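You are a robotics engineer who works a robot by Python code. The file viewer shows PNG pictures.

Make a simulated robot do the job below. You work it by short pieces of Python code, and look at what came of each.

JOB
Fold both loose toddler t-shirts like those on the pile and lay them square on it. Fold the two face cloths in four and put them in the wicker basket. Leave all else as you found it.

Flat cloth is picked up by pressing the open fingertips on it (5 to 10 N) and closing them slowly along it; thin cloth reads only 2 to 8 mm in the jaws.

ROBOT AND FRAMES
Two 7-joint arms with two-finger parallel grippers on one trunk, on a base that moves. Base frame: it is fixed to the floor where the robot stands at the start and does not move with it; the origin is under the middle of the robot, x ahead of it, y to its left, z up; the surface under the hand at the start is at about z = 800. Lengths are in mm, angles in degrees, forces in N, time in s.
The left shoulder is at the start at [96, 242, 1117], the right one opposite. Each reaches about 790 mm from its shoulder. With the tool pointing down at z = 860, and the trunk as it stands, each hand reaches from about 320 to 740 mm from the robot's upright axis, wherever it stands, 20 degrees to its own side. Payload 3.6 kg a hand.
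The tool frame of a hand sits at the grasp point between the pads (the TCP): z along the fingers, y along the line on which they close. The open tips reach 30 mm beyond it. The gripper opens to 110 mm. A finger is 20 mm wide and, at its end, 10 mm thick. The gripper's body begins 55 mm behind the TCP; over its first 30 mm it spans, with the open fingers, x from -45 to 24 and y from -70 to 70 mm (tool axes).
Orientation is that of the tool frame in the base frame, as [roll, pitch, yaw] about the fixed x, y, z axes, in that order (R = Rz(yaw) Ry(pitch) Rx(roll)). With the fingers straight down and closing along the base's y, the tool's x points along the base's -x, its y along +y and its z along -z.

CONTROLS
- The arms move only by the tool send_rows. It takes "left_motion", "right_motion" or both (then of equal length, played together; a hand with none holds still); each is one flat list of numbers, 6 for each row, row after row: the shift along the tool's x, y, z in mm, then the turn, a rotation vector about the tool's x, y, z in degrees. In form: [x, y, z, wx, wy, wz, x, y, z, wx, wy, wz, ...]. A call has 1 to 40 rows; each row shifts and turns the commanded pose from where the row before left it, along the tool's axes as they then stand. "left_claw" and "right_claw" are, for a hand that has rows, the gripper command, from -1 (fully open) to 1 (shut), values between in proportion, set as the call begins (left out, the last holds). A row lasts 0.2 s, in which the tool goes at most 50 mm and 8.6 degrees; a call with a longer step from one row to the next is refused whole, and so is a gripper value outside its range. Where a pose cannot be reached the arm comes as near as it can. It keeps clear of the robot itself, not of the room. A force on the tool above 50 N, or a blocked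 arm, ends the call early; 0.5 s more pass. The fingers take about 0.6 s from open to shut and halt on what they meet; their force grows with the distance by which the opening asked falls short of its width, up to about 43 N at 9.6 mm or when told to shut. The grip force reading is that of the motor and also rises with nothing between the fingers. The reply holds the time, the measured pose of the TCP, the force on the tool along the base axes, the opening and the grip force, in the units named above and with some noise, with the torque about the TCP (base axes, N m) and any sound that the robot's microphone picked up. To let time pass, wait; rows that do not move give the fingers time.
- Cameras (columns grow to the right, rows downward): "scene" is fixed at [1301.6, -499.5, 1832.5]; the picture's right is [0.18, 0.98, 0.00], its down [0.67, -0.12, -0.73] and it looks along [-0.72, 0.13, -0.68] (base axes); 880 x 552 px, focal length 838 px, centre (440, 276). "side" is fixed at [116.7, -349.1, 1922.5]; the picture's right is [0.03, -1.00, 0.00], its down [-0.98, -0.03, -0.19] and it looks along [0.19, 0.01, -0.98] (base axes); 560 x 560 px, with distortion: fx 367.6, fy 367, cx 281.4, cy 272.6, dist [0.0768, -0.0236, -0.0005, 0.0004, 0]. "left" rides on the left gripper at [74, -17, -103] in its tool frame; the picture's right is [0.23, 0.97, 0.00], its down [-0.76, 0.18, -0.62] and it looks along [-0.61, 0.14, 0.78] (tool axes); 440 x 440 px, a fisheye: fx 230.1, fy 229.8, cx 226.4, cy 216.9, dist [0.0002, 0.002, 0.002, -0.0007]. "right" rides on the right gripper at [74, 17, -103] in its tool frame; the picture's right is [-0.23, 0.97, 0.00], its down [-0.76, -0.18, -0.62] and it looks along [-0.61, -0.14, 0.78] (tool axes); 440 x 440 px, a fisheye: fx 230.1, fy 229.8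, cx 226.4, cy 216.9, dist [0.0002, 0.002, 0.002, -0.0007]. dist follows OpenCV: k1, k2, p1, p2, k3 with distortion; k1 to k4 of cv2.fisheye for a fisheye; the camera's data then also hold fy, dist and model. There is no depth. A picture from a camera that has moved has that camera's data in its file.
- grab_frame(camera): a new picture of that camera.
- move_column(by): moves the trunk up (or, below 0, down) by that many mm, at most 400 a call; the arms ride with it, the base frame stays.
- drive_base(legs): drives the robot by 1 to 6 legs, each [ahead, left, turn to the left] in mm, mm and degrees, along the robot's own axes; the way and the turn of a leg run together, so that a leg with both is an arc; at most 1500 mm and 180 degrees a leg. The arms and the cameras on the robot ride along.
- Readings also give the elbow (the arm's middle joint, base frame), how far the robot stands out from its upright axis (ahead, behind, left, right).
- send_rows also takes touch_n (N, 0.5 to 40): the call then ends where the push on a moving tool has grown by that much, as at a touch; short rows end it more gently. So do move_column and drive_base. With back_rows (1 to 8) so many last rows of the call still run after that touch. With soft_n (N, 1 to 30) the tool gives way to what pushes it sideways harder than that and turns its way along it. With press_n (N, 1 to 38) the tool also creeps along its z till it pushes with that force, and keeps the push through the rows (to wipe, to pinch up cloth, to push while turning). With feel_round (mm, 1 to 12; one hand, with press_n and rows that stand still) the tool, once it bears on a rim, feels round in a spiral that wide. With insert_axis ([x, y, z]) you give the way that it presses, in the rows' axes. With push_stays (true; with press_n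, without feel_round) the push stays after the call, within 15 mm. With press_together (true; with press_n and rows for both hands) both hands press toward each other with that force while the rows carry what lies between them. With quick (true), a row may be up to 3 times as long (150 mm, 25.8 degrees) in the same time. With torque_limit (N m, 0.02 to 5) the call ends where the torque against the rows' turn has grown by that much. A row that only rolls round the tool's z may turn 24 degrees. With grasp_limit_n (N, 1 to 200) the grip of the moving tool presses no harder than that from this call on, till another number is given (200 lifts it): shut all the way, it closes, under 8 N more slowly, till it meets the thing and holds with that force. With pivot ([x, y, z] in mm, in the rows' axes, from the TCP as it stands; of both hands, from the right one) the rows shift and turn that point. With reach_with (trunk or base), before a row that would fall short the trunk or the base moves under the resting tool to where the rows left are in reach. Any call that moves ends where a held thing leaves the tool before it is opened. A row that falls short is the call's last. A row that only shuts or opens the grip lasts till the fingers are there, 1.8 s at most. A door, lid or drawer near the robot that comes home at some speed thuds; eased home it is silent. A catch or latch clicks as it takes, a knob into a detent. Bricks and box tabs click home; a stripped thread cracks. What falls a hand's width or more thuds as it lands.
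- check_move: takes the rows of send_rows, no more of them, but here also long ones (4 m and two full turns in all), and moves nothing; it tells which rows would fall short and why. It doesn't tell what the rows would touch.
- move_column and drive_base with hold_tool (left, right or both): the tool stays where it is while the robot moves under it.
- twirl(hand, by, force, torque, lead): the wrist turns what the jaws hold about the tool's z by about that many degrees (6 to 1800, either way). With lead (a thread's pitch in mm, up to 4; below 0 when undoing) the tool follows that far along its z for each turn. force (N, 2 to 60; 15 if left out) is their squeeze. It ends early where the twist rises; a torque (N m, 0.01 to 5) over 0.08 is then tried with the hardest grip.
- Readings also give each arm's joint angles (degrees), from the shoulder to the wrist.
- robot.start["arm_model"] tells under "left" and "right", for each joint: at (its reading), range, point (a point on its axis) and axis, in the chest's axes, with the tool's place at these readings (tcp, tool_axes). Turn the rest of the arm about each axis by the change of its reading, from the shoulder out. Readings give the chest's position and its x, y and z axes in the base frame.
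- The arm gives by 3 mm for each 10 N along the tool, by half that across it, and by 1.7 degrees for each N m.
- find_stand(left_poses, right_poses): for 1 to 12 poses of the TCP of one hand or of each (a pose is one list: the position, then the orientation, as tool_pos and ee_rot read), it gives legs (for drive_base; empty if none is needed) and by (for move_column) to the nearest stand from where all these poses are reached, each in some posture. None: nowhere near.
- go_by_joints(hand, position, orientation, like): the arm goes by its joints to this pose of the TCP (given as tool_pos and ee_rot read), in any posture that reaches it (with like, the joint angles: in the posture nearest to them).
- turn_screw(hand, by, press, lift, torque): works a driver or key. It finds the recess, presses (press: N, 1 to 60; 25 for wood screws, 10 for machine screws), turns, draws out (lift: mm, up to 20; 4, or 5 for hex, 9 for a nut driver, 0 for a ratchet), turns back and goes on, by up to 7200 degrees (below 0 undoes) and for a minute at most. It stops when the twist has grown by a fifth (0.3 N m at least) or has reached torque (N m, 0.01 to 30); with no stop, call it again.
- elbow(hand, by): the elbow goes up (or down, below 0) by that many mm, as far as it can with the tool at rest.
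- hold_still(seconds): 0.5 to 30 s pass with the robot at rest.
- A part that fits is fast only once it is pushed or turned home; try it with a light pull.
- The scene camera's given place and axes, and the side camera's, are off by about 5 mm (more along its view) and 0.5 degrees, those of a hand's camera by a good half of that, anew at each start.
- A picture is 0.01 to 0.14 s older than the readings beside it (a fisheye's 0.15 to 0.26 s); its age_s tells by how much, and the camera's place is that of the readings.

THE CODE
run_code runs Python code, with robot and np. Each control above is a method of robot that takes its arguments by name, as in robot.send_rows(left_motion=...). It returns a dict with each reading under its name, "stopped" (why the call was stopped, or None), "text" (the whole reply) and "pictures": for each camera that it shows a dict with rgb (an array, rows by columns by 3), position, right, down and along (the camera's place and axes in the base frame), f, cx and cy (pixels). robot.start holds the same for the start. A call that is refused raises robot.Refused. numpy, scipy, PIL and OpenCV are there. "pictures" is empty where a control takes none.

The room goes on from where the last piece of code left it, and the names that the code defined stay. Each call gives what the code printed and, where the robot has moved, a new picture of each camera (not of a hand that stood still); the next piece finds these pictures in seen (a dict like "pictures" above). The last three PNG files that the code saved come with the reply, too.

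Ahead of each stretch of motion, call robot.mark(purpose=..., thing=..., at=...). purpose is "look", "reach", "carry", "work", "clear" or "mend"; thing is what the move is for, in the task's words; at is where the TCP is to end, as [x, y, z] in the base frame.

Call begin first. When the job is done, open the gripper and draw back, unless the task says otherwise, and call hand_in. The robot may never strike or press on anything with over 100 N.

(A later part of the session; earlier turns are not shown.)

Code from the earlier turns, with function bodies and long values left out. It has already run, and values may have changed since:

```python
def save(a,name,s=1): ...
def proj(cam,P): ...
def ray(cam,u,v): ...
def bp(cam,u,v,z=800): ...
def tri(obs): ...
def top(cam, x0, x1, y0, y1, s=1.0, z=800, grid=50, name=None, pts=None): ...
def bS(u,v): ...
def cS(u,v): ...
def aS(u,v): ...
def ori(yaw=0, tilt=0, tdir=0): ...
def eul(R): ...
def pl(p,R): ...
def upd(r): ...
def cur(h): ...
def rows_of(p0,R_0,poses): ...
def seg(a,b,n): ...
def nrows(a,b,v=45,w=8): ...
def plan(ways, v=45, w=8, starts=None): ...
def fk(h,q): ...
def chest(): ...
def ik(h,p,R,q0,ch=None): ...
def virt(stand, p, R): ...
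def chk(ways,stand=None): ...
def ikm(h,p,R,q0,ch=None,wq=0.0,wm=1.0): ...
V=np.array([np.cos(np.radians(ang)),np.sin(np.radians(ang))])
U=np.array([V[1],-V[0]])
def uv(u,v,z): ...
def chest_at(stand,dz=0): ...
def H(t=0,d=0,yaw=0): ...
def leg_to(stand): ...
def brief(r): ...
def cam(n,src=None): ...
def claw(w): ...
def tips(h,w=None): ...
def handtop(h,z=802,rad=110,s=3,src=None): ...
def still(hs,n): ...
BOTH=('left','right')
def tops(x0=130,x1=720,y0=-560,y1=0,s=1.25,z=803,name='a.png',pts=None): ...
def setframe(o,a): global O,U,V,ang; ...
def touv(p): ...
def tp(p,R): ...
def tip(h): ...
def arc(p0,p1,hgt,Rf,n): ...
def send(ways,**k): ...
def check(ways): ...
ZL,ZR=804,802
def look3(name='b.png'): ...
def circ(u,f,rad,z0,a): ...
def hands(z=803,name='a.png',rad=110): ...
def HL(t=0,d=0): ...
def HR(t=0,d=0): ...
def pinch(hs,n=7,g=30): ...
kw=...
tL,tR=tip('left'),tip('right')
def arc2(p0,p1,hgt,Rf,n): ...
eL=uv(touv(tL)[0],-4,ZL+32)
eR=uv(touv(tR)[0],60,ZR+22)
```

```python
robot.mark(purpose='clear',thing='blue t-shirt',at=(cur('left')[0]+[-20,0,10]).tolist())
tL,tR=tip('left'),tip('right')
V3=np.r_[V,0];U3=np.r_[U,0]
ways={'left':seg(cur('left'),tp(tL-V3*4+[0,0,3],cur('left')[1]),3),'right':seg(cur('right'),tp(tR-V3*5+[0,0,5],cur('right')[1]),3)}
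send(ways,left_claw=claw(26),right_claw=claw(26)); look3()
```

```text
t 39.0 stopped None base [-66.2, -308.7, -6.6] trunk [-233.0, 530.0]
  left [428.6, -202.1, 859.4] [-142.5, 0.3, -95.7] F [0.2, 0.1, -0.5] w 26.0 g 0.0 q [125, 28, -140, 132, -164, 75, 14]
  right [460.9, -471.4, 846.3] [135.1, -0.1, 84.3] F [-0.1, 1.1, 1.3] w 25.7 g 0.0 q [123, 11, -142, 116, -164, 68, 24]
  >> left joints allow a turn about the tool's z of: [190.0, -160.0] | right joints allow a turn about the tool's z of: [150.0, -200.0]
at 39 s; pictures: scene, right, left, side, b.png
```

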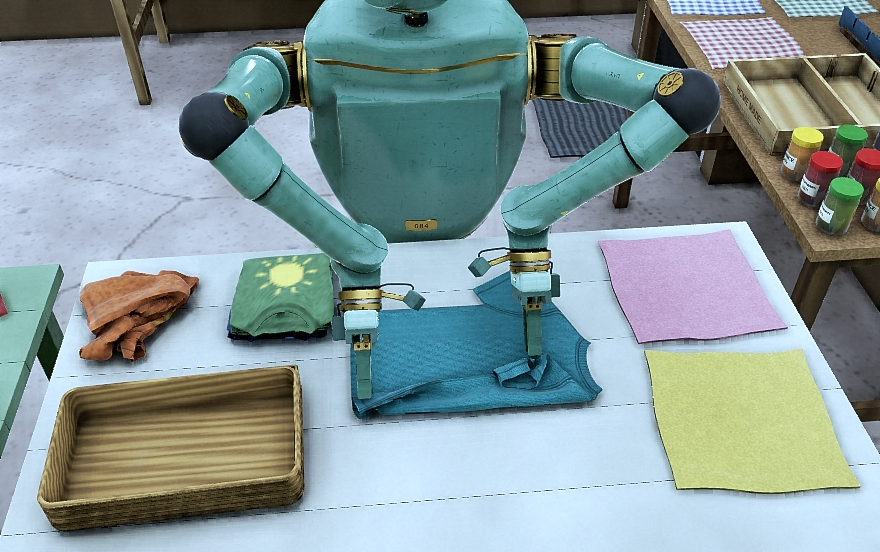

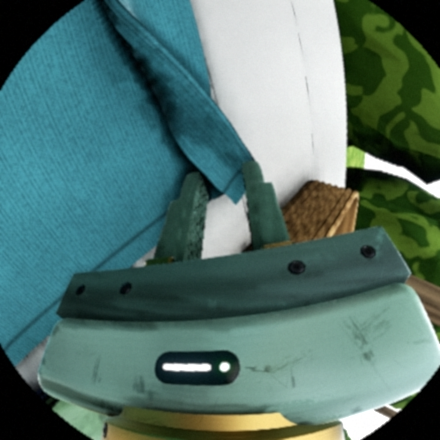

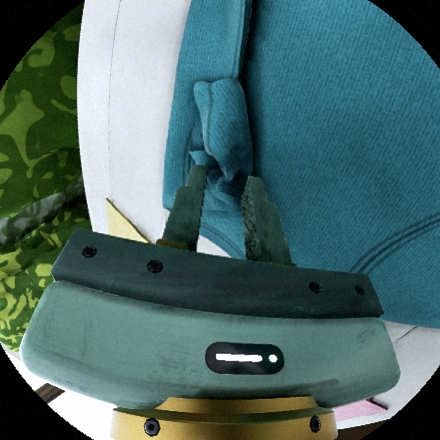

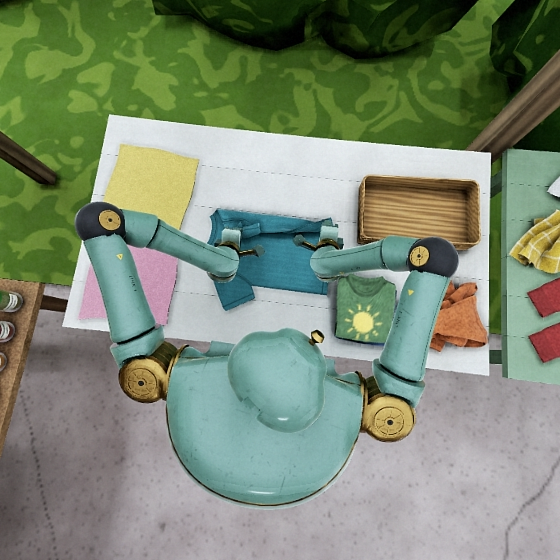

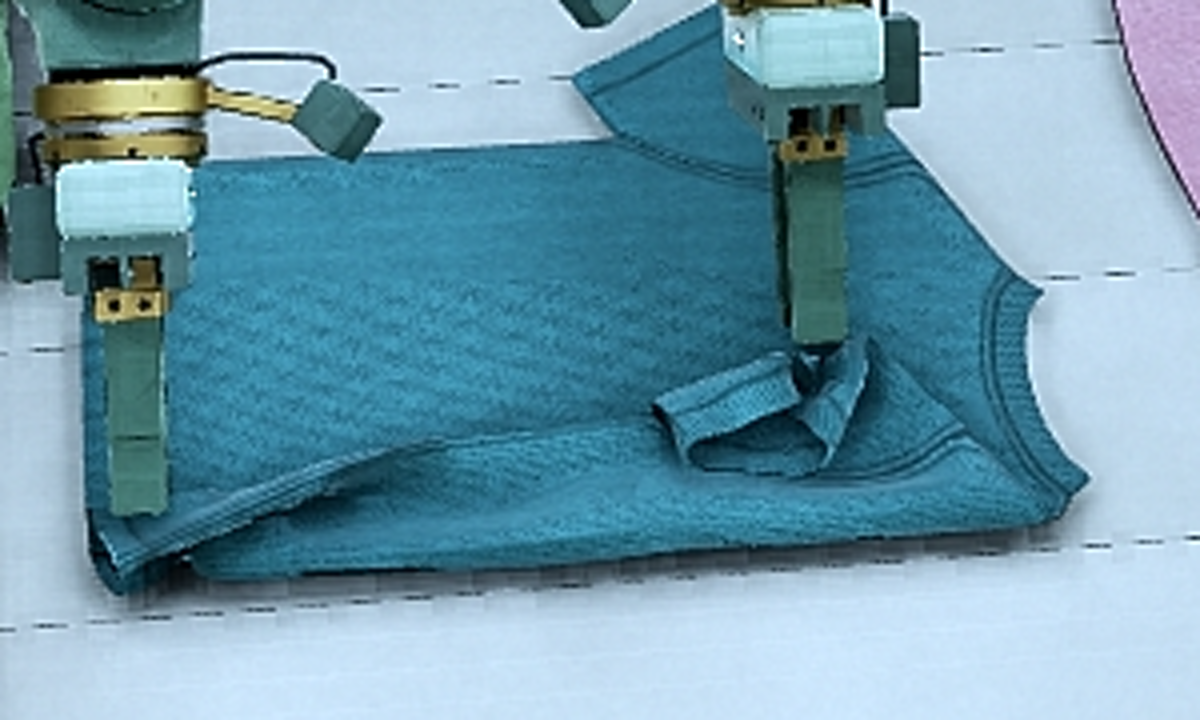

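```python
save(np.hstack([seen['left']['rgb'][0:260,110:330],seen['right']['rgb'][0:260,100:320]]),'a.png',3.2)
tops(380,580,-540,-80,1.5,z=812,name='b.png')
sc=cam('scene');sd=cam('side')
save(sd['rgb'][195:260,200:345],'c.png',8)
```

```text
at 39 s; pictures: a.png, b.png, c.png
```

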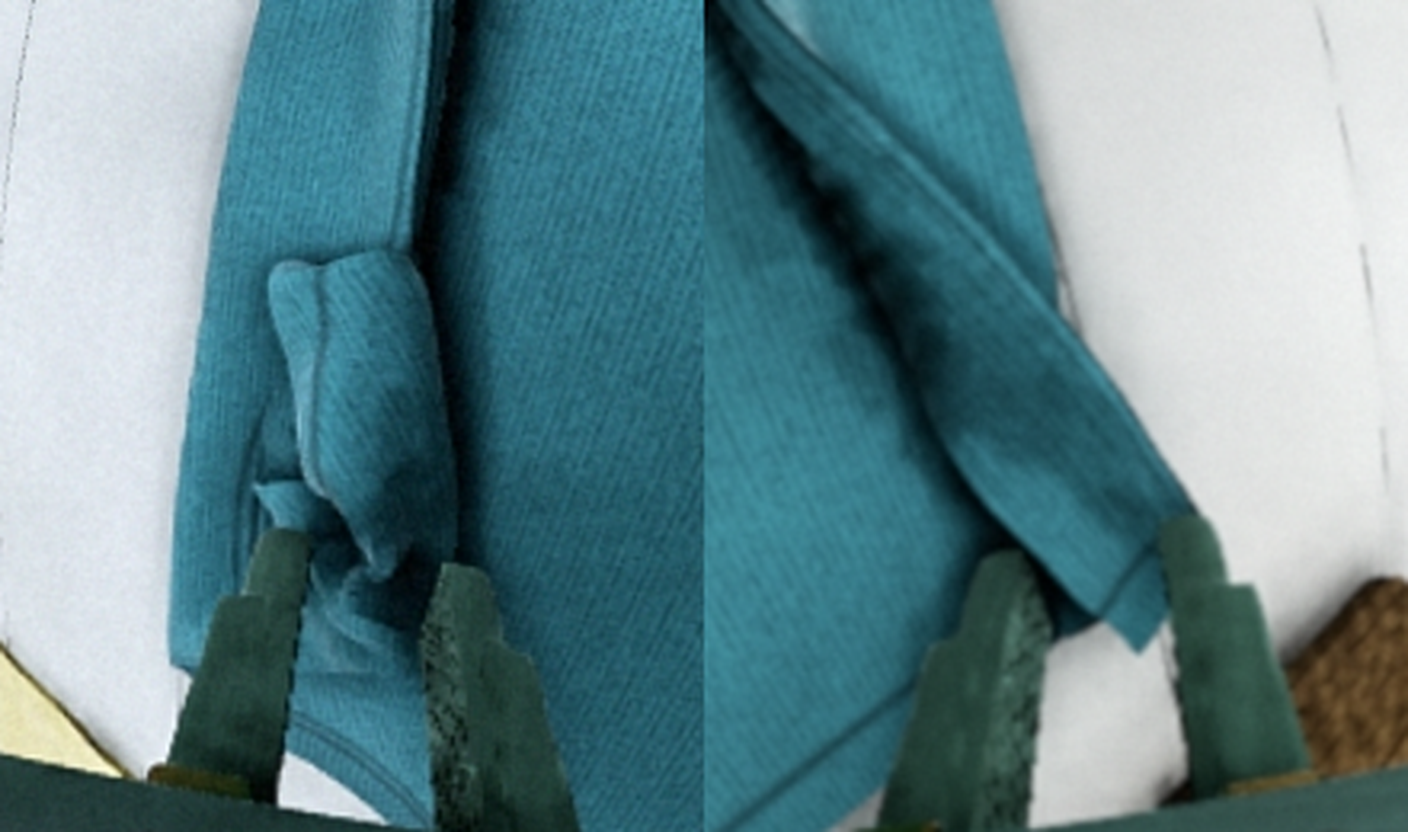

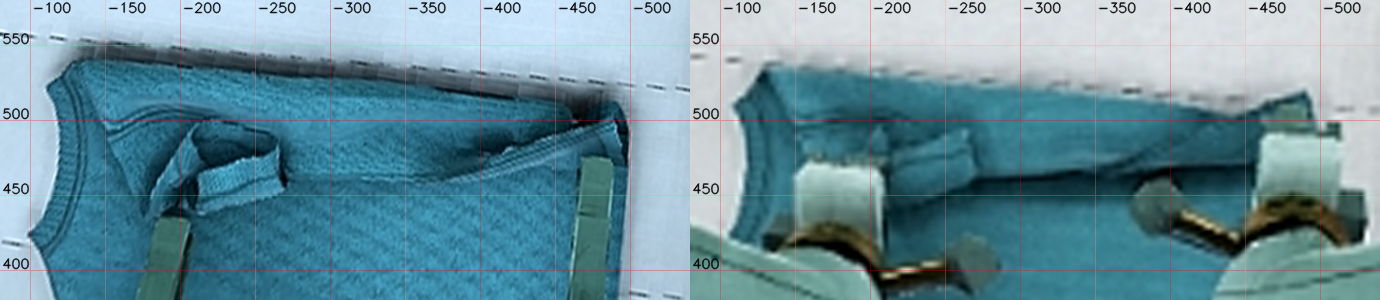

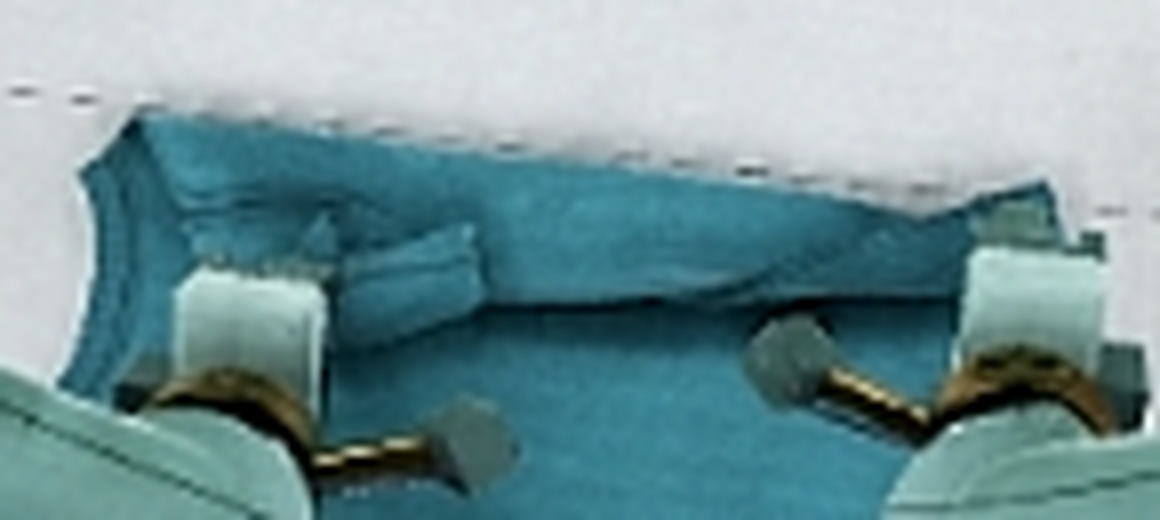

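```python
def P(x,y,z): return np.array([x,y,z],float)
wl=[tp(P(470,-215,ZL+50),HL(20,180)),tp(P(522,-233,ZL+32),HL()),tp(P(526,-234,ZL+10),HL()),tp(P(480,-229,ZL+8),HL()),tp(P(385,-220,ZL+7),HL(8,180)),tp(P(365,-217,ZL+35),HL(5,180))]
wr=[tp(P(500,-474,ZR+52),HR(22,180)),tp(P(543,-480,ZR+34),HR()),tp(P(545,-480,ZR+13),HR()),tp(P(495,-475,ZR+11),HR()),tp(P(420,-467,ZR+7),HR(8,180)),tp(P(398,-465,ZR+35),HR(5,180))]
kw=plan({'left':wl,'right':wr},v=[40,35,22,22,25,35])
c=robot.check_move(**kw)['text'];print(c)
if c.startswith('every'):
    robot.mark(purpose='work',thing='blue t-shirt, smooth the far flap',at=wl[-1][0].tolist())
    brief(robot.send_rows(**kw)); tops(); look3()
```

```text
every row is in reach
t 42.9 stopped None base [-66.1, -308.7, -6.6] trunk [-233.0, 530.0]
  left [362.5, -217.2, 868.3] [-174.7, -0.3, -95.7] F [0.2, -0.3, -0.4] w 26.0 g 0.0 q [123, 33, -126, 127, -115, 71, -18]
  right [394.8, -464.8, 866.5] [174.8, 0.2, 84.2] F [-0.2, 0.3, 0.6] w 25.7 g 0.1 q [125, 21, -129, 110, -101, 64, -27]
  >> left joints allow a turn about the tool's z of: [160.0, -230.0] | right joints allow a turn about the tool's z of: [230.0, -140.0]
at 43 s; pictures: scene, right, left, side, a.png, b.png
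```

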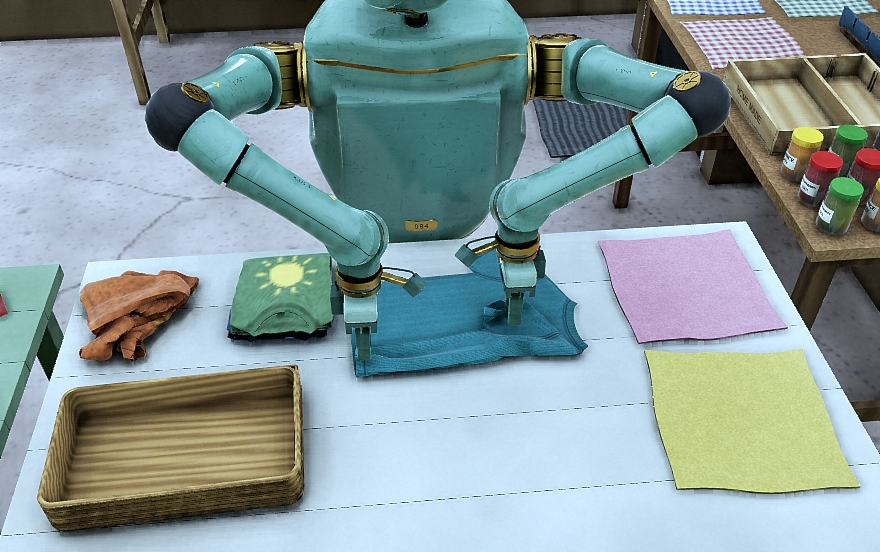

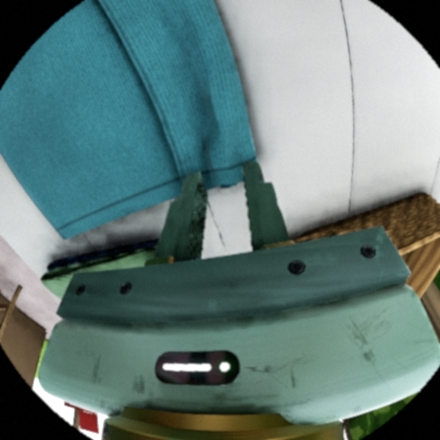

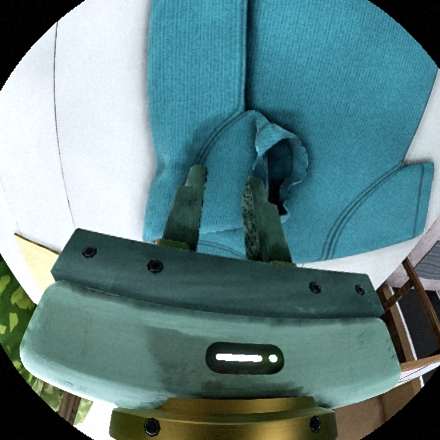

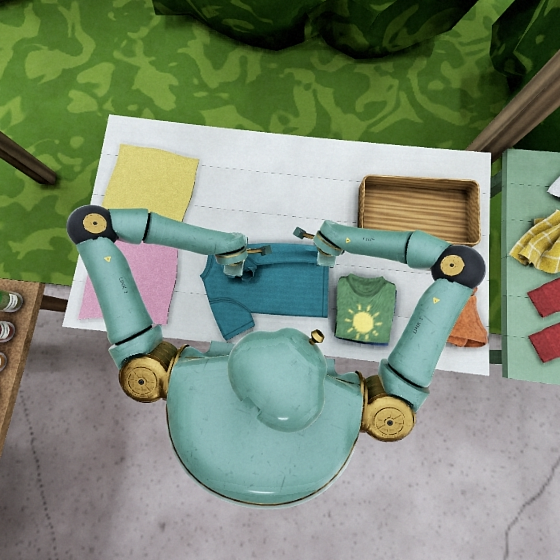

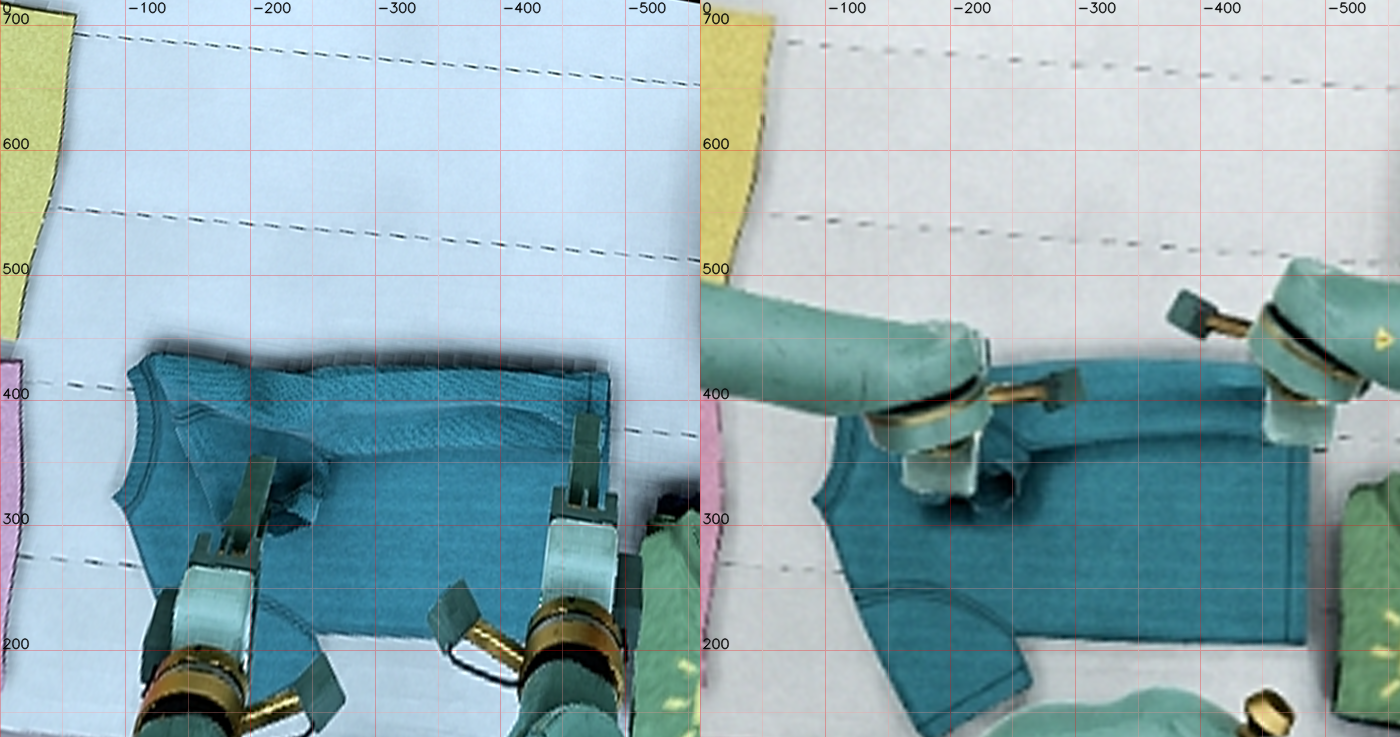

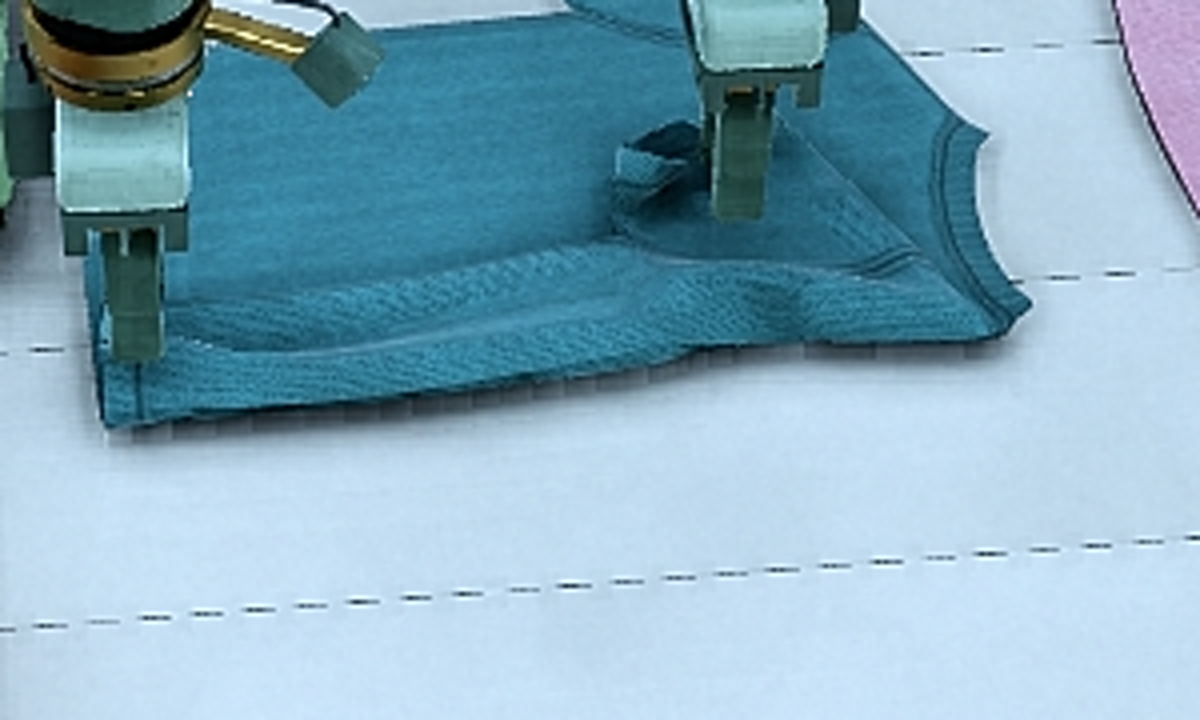

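```python
a=top(cam('left'),80,460,-540,-60,1.45,z=803); b=top(cam('side'),80,460,-540,-60,1.45,z=803); save(np.hstack([a,b]),'a.png')
setframe([372,-96.5],-2.3)
for stand in [(-190,-320,-2.3),(-210,-320,-2.3),(-200,-290,-2.3)]:
    print(stand,chk({'left':[tp([150,-185,830],HL(4,180)),tp([150,-185,804],HL(4,180)),tp([260,-190,900],HL(15,0)),tp([400,-195,830],HL(30,0))],
      'right':[tp([215,-465,830],HR(4,180)),tp([215,-465,802],HR(4,180)),tp([260,-467,850],HR(25,0)),tp([315,-470,822],HR(48,0))]},stand))
```

```text
(-190, -320, -2.3) left hand would fall short: row 4 (row 4: the arm is stretched; short by 8.0 mm and 1.0 degrees; the last pose is in reach with the trunk moved by -150.0 mm; with reach_with the robot looks for a place from which the rows are in reach)
right hand would fall short: row 4 (row 4: the arm is stretched; short by 3.0 mm and 1.0 degrees; the last pose is in reach with the trunk moved by -100.0 mm; with reach_with the robot looks for a place from which the rows are in reach)
(-210, -320, -2.3) left hand would fall short: row 4 (row 4: the arm is stretched; short by 24.0 mm and 2.0 degrees; the last pose is in reach with the trunk moved by -200.0 mm; with reach_with the robot looks for a place from which the rows are in reach)
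right hand would fall short: row 4 (row 4: the arm is stretched; short by 14.0 mm and 4.0 degrees; the last pose is in reach with the trunk moved by -150.0 mm; with reach_with the robot looks for a place from which the rows are in reach)
(-200, -290, -2.3) left hand would fall short: row 4 (row 4: the arm is stretched; short by 21.0 mm and 2.0 degrees; the last pose is in reach with the trunk moved by -150.0 mm; with reach_with the robot looks for a place from which the rows are in reach)
right hand would fall short: row 4 (row 4: the arm is stretched; short by 7.0 mm and 2.0 degrees; the last pose is in reach with the trunk moved by -100.0 mm; with reach_with the robot looks for a place from which the rows are in reach)
at 43 s; pictures: scene, side, a.png
```

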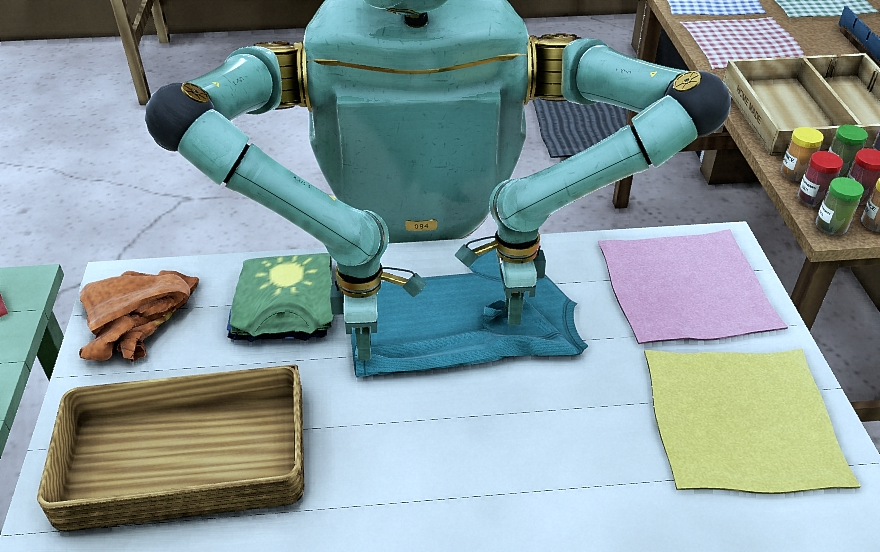

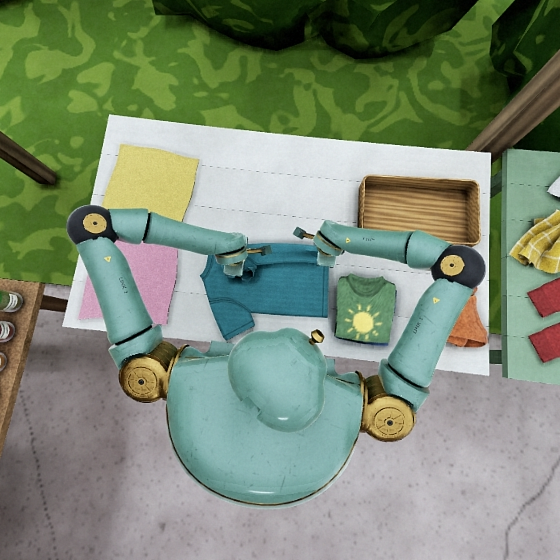

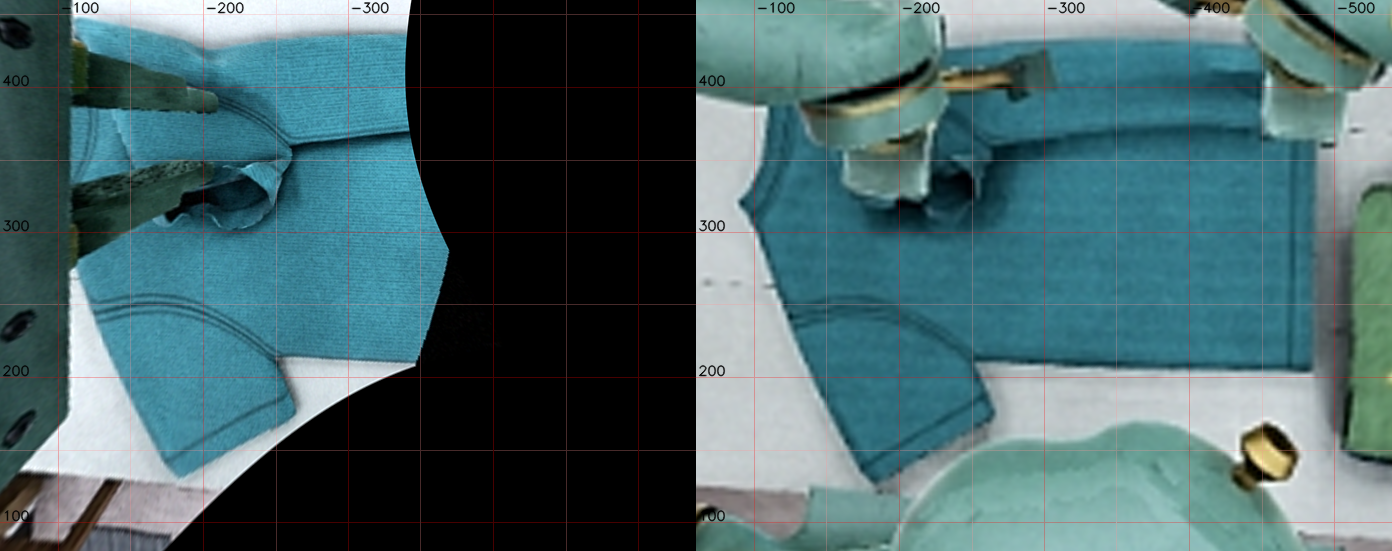

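```python
stand=(-182,-334,-2.3)
c=chk({'left':[tp([147,-200,830],HL(4,180)),tp([147,-200,804],HL(4,180)),tp([260,-200,900],HL(15,0)),tp([396,-208,832],HL(28,0))],
      'right':[tp([215,-465,830],HR(4,180)),tp([215,-465,802],HR(4,180)),tp([260,-467,850],HR(25,0)),tp([315,-470,822],HR(44,0))]},stand); print(c)
robot.mark(purpose='work',thing='blue t-shirt, lay the far cuff down',at=[265,-216,850])
kw=plan({'left':[tp([384,-219,ZL+30],HL(0,0)),tp([384,-219,ZL+17],HL(0,0))]},v=25)
upd(robot.send_rows(**kw))
brief(robot.drive_base(legs=[leg_to(stand)])); tops(80,500)
```

```text
every row is in reach
t 47.6 stopped None base [-184.4, -330.2, -2.6] trunk [-234.0, 529.0]
  left [259.3, -210.8, 852.4] [179.8, 0.3, -88.1] F [-0.6, -0.3, -0.4] w 26.0 g 0.0 q [120, 32, -125, 117, -108, 72, -25]
  right [288.8, -454.9, 867.5] [175.0, 0.1, 88.4] F [-0.1, 0.6, 0.4] w 25.7 g 0.1 q [125, 21, -129, 110, -101, 64, -27]
at 48 s; pictures: scene, right, left, side, a.png
```

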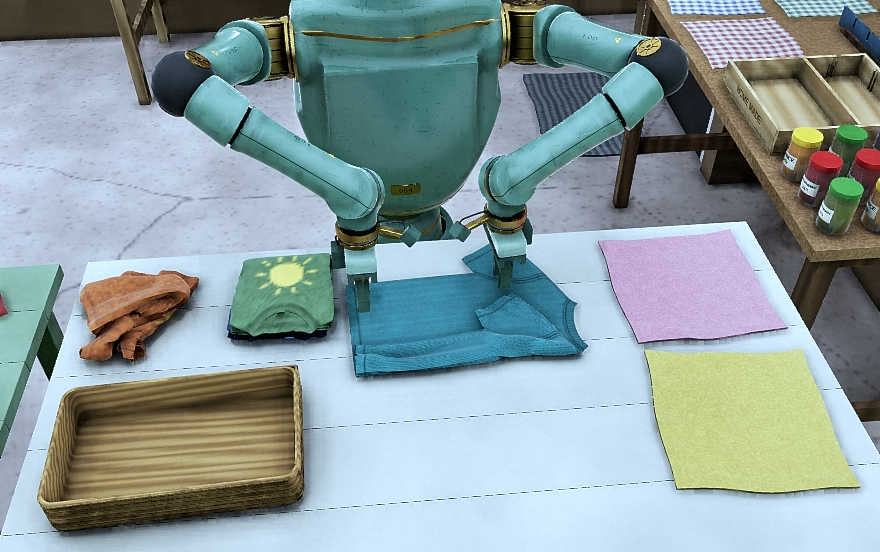

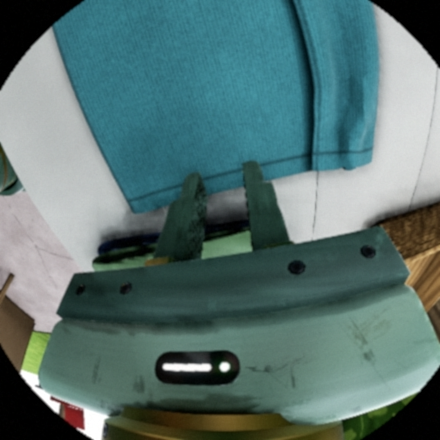

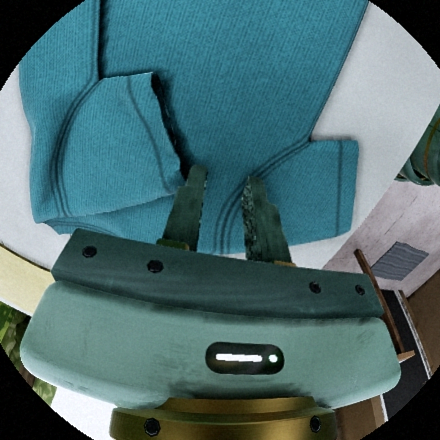

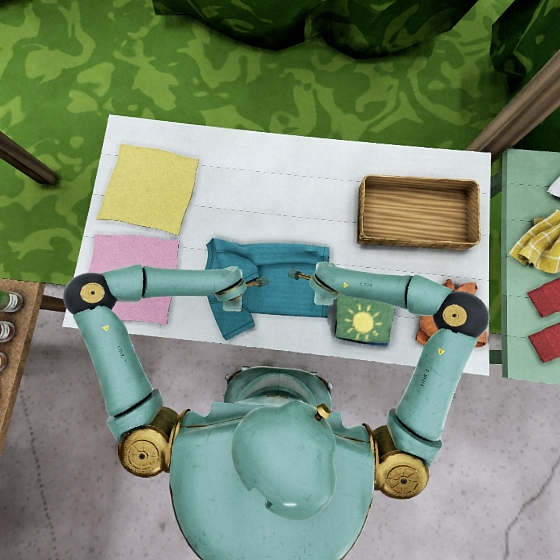

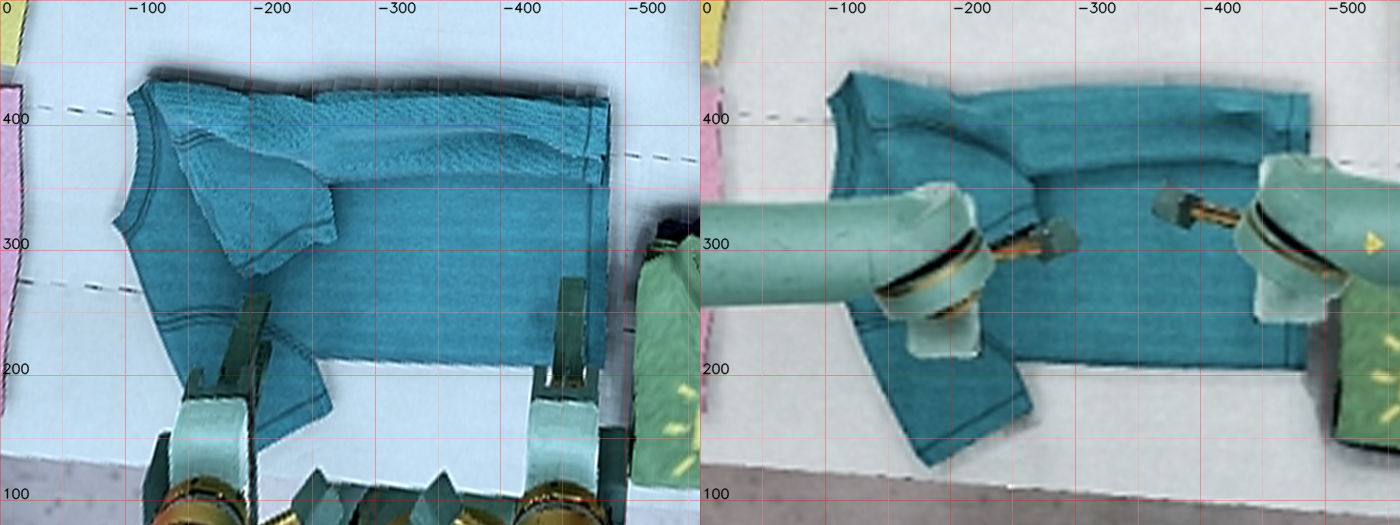

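```python
robot.mark(purpose='reach',thing='blue t-shirt, near cuff and hem corner',at=[146,-200,835])
kw=plan({'left':[tp([165,-201,ZL+24],HL(4,180)),tp([148,-200,ZL+10],HL(4,180))],'right':[tp([225,-462,ZR+24],HR(4,180)),tp([214,-463,ZR+10],HR(4,180))]},v=[40,20])
upd(robot.send_rows(**kw,left_claw=claw(29),right_claw=claw(29))); hands(rad=80)
```

```text
at 49 s; pictures: scene, right, left, side, a.png
```

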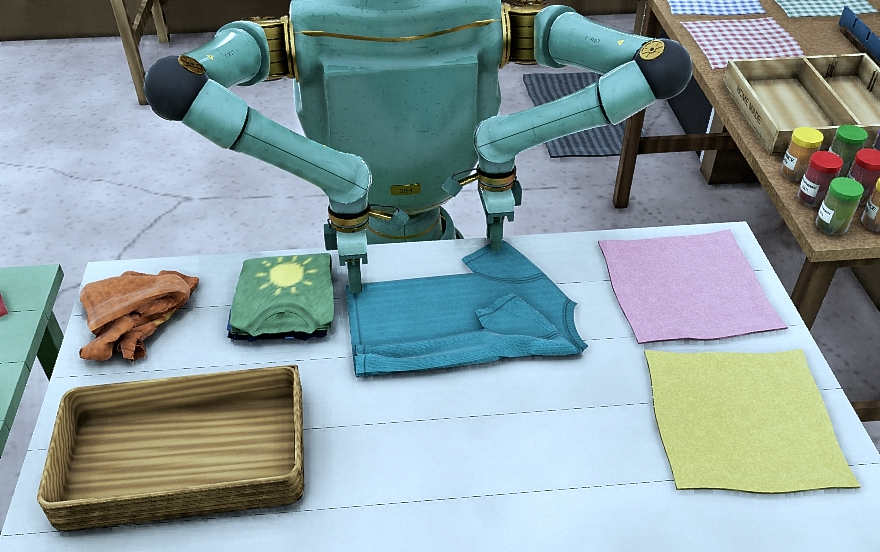

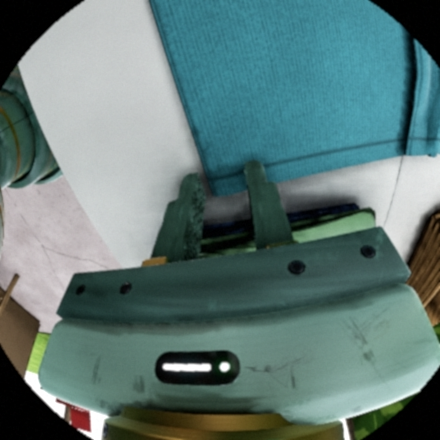

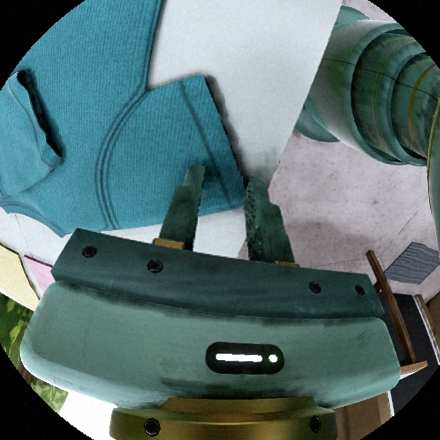

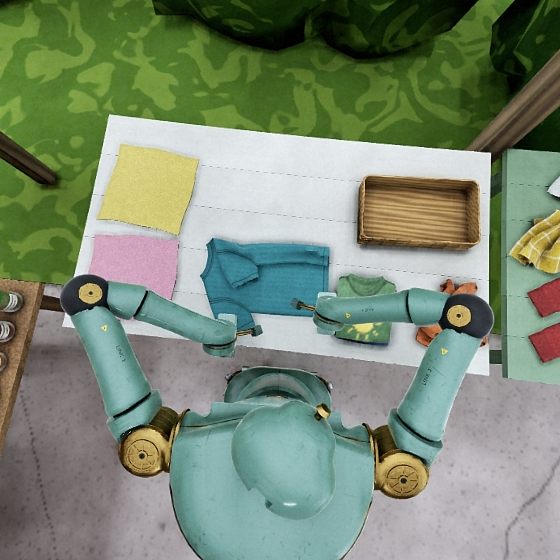

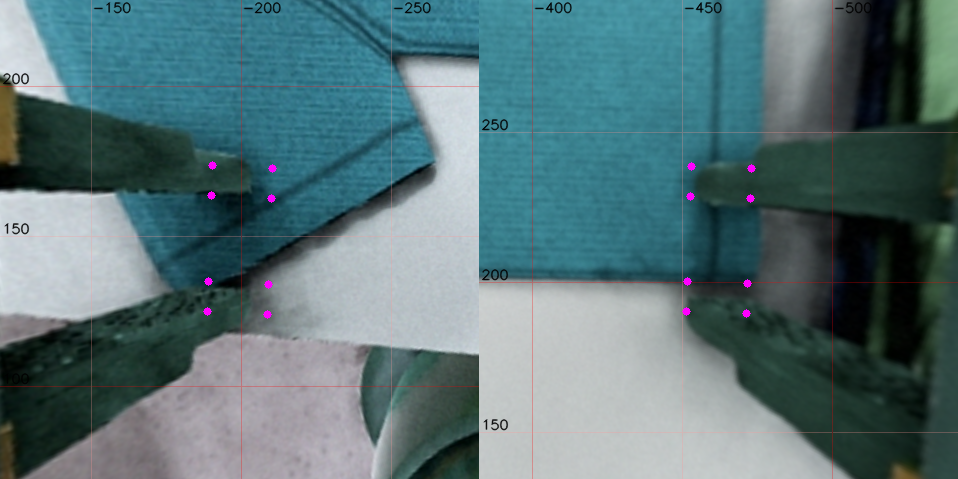

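```python
kw=plan({'left':[tp([145,-201,ZL+2],HL(4,180))],'right':[tp([209,-460,ZR+1],HR(4,180))]},v=20)
upd(robot.send_rows(**kw)); pinch(BOTH)
def zoomhands(name='a.png'):
    save(np.hstack([cam('left')['rgb'][60:260,130:330],cam('right')['rgb'][60:260,120:320]]),name,3.4)
zoomhands(); tops(80,500,name='b.png')
```

```text
t 50.3 stopped None base [-184.4, -330.2, -2.6] trunk [-234.0, 529.0]
  left [143.0, -200.8, 833.8] [-175.8, -0.1, -92.3] F [2.6, 1.7, 7.5] w 28.8 g 0.0 q [117, 32, -129, 143, -133, 74, 3]
  right [207.5, -460.0, 831.9] [176.3, 0.0, 87.6] F [-0.2, -1.8, 11.0] w 28.8 g 0.4 q [122, 22, -131, 125, -115, 62, -7]
  >> left joints allow a turn about the tool's z of: [190.0, -210.0] | right joints allow a turn about the tool's z of: [220.0, -170.0]
t 52.5 stopped None base [-184.4, -330.2, -2.6] trunk [-234.0, 529.0]
  left [143.2, -201.2, 834.0] [-176.1, -0.2, -92.4] F [-0.3, -1.2, 6.2] w 2.5 g 26.2 q [117, 32, -129, 143, -133, 74, 2]
  right [207.6, -459.8, 832.2] [176.0, 0.2, 87.7] F [-0.7, -0.2, 6.6] w 2.2 g 26.7 q [122, 22, -131, 125, -115, 62, -6]
  >> left joints allow a turn about the tool's z of: [190.0, -210.0] | right joints allow a turn about the tool's z of: [220.0, -170.0]
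at 53 s; pictures: scene, right, left, side, a.png, b.png
```

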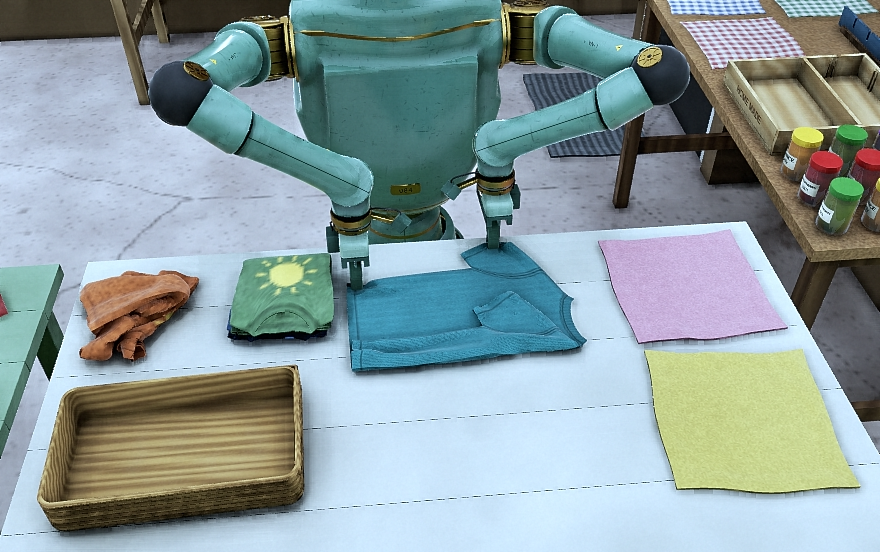

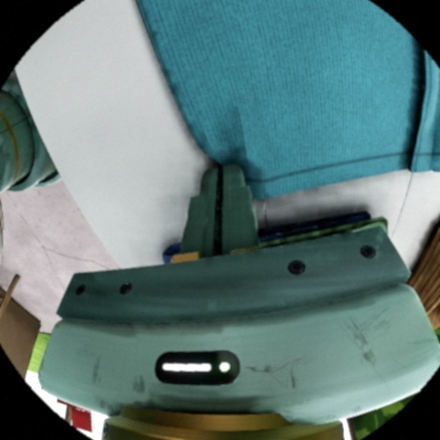

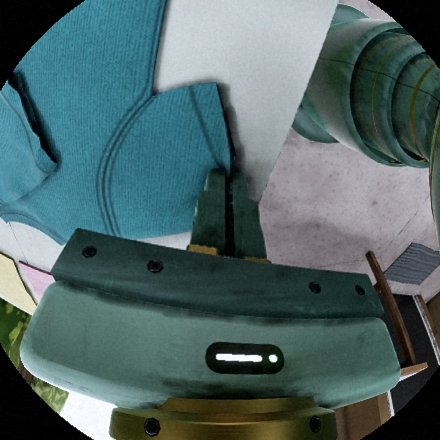

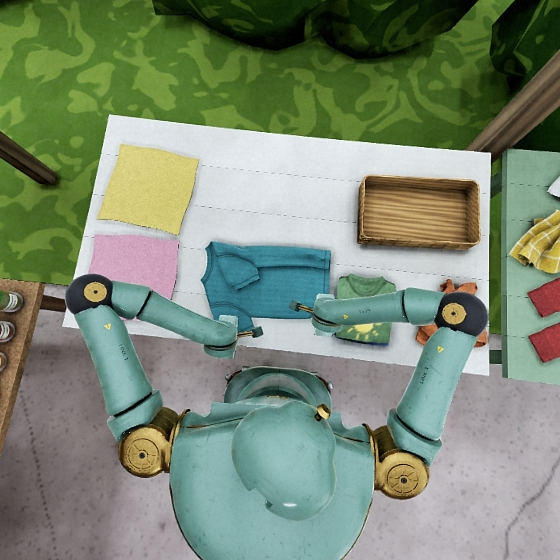

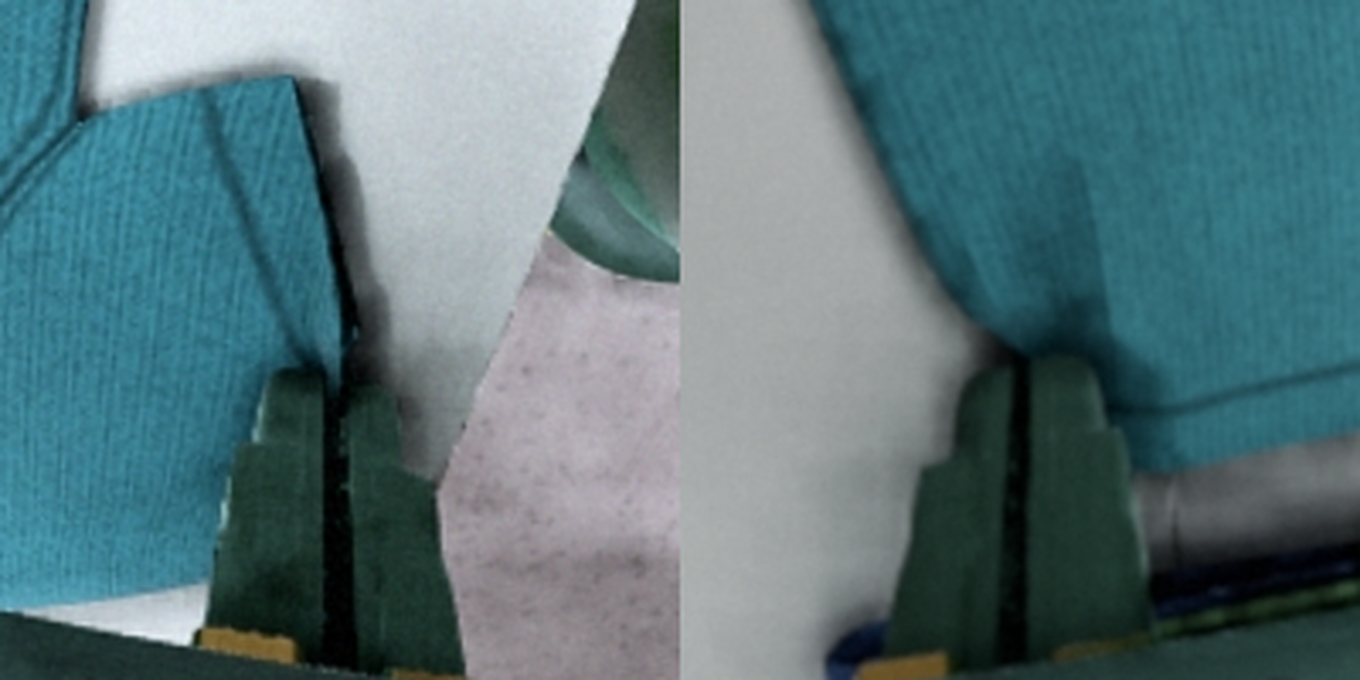

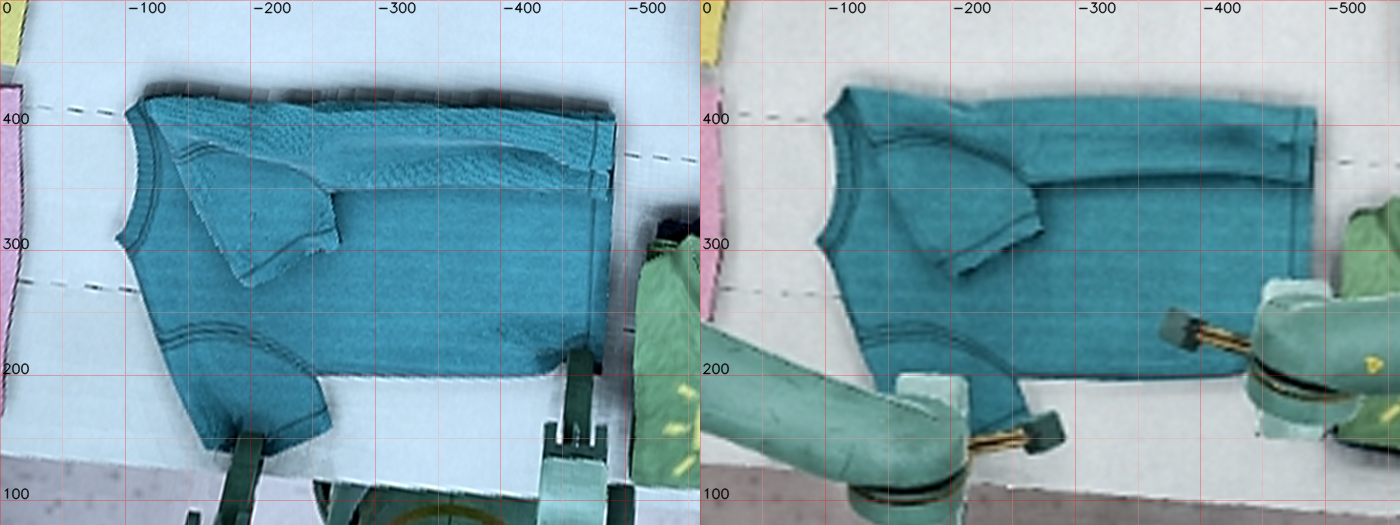

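```python
tL,tR=tip('left'),tip('right')
eL=P(363,-208,ZL+34); eR=P(293,-463,ZR+22)
for la,lb in((40,48),(36,45),(32,42)):
    ways={'left':arc2(tL,eL,88,lambda t:HL(-4+(la+4)*t,0),13),'right':arc2(tR,eR,32,lambda t:HR(-4+(lb+4)*t,0),13)}
    c=check(ways);print(c)
    if c.startswith('every'):
        robot.mark(purpose='work',thing='blue t-shirt, fold near side in',at=ways['left'][-1][0].tolist())
        send(ways); tops(80,500,name='b.png'); zoomhands(); break
```

```text
every row is in reach
t 56.4 stopped None base [-184.4, -330.2, -2.6] trunk [-234.0, 529.0]
  left [382.2, -208.8, 857.9] [140.3, 0.2, -92.2] F [0.2, -0.2, -0.5] w 2.5 g 26.7 q [98, -2, -132, 21, -95, 143, -128]
  right [315.3, -466.0, 841.6] [-132.0, 0.1, 87.4] F [-0.1, 0.1, -0.6] w 1.9 g 26.0 q [101, 2, -132, 41, -81, 132, -109]
  >> left joints allow a turn about the tool's z of: [40.0, -320.0] | right joints allow a turn about the tool's z of: [280.0, -60.0]
at 56 s; pictures: scene, right, left, side, b.png, a.png
```

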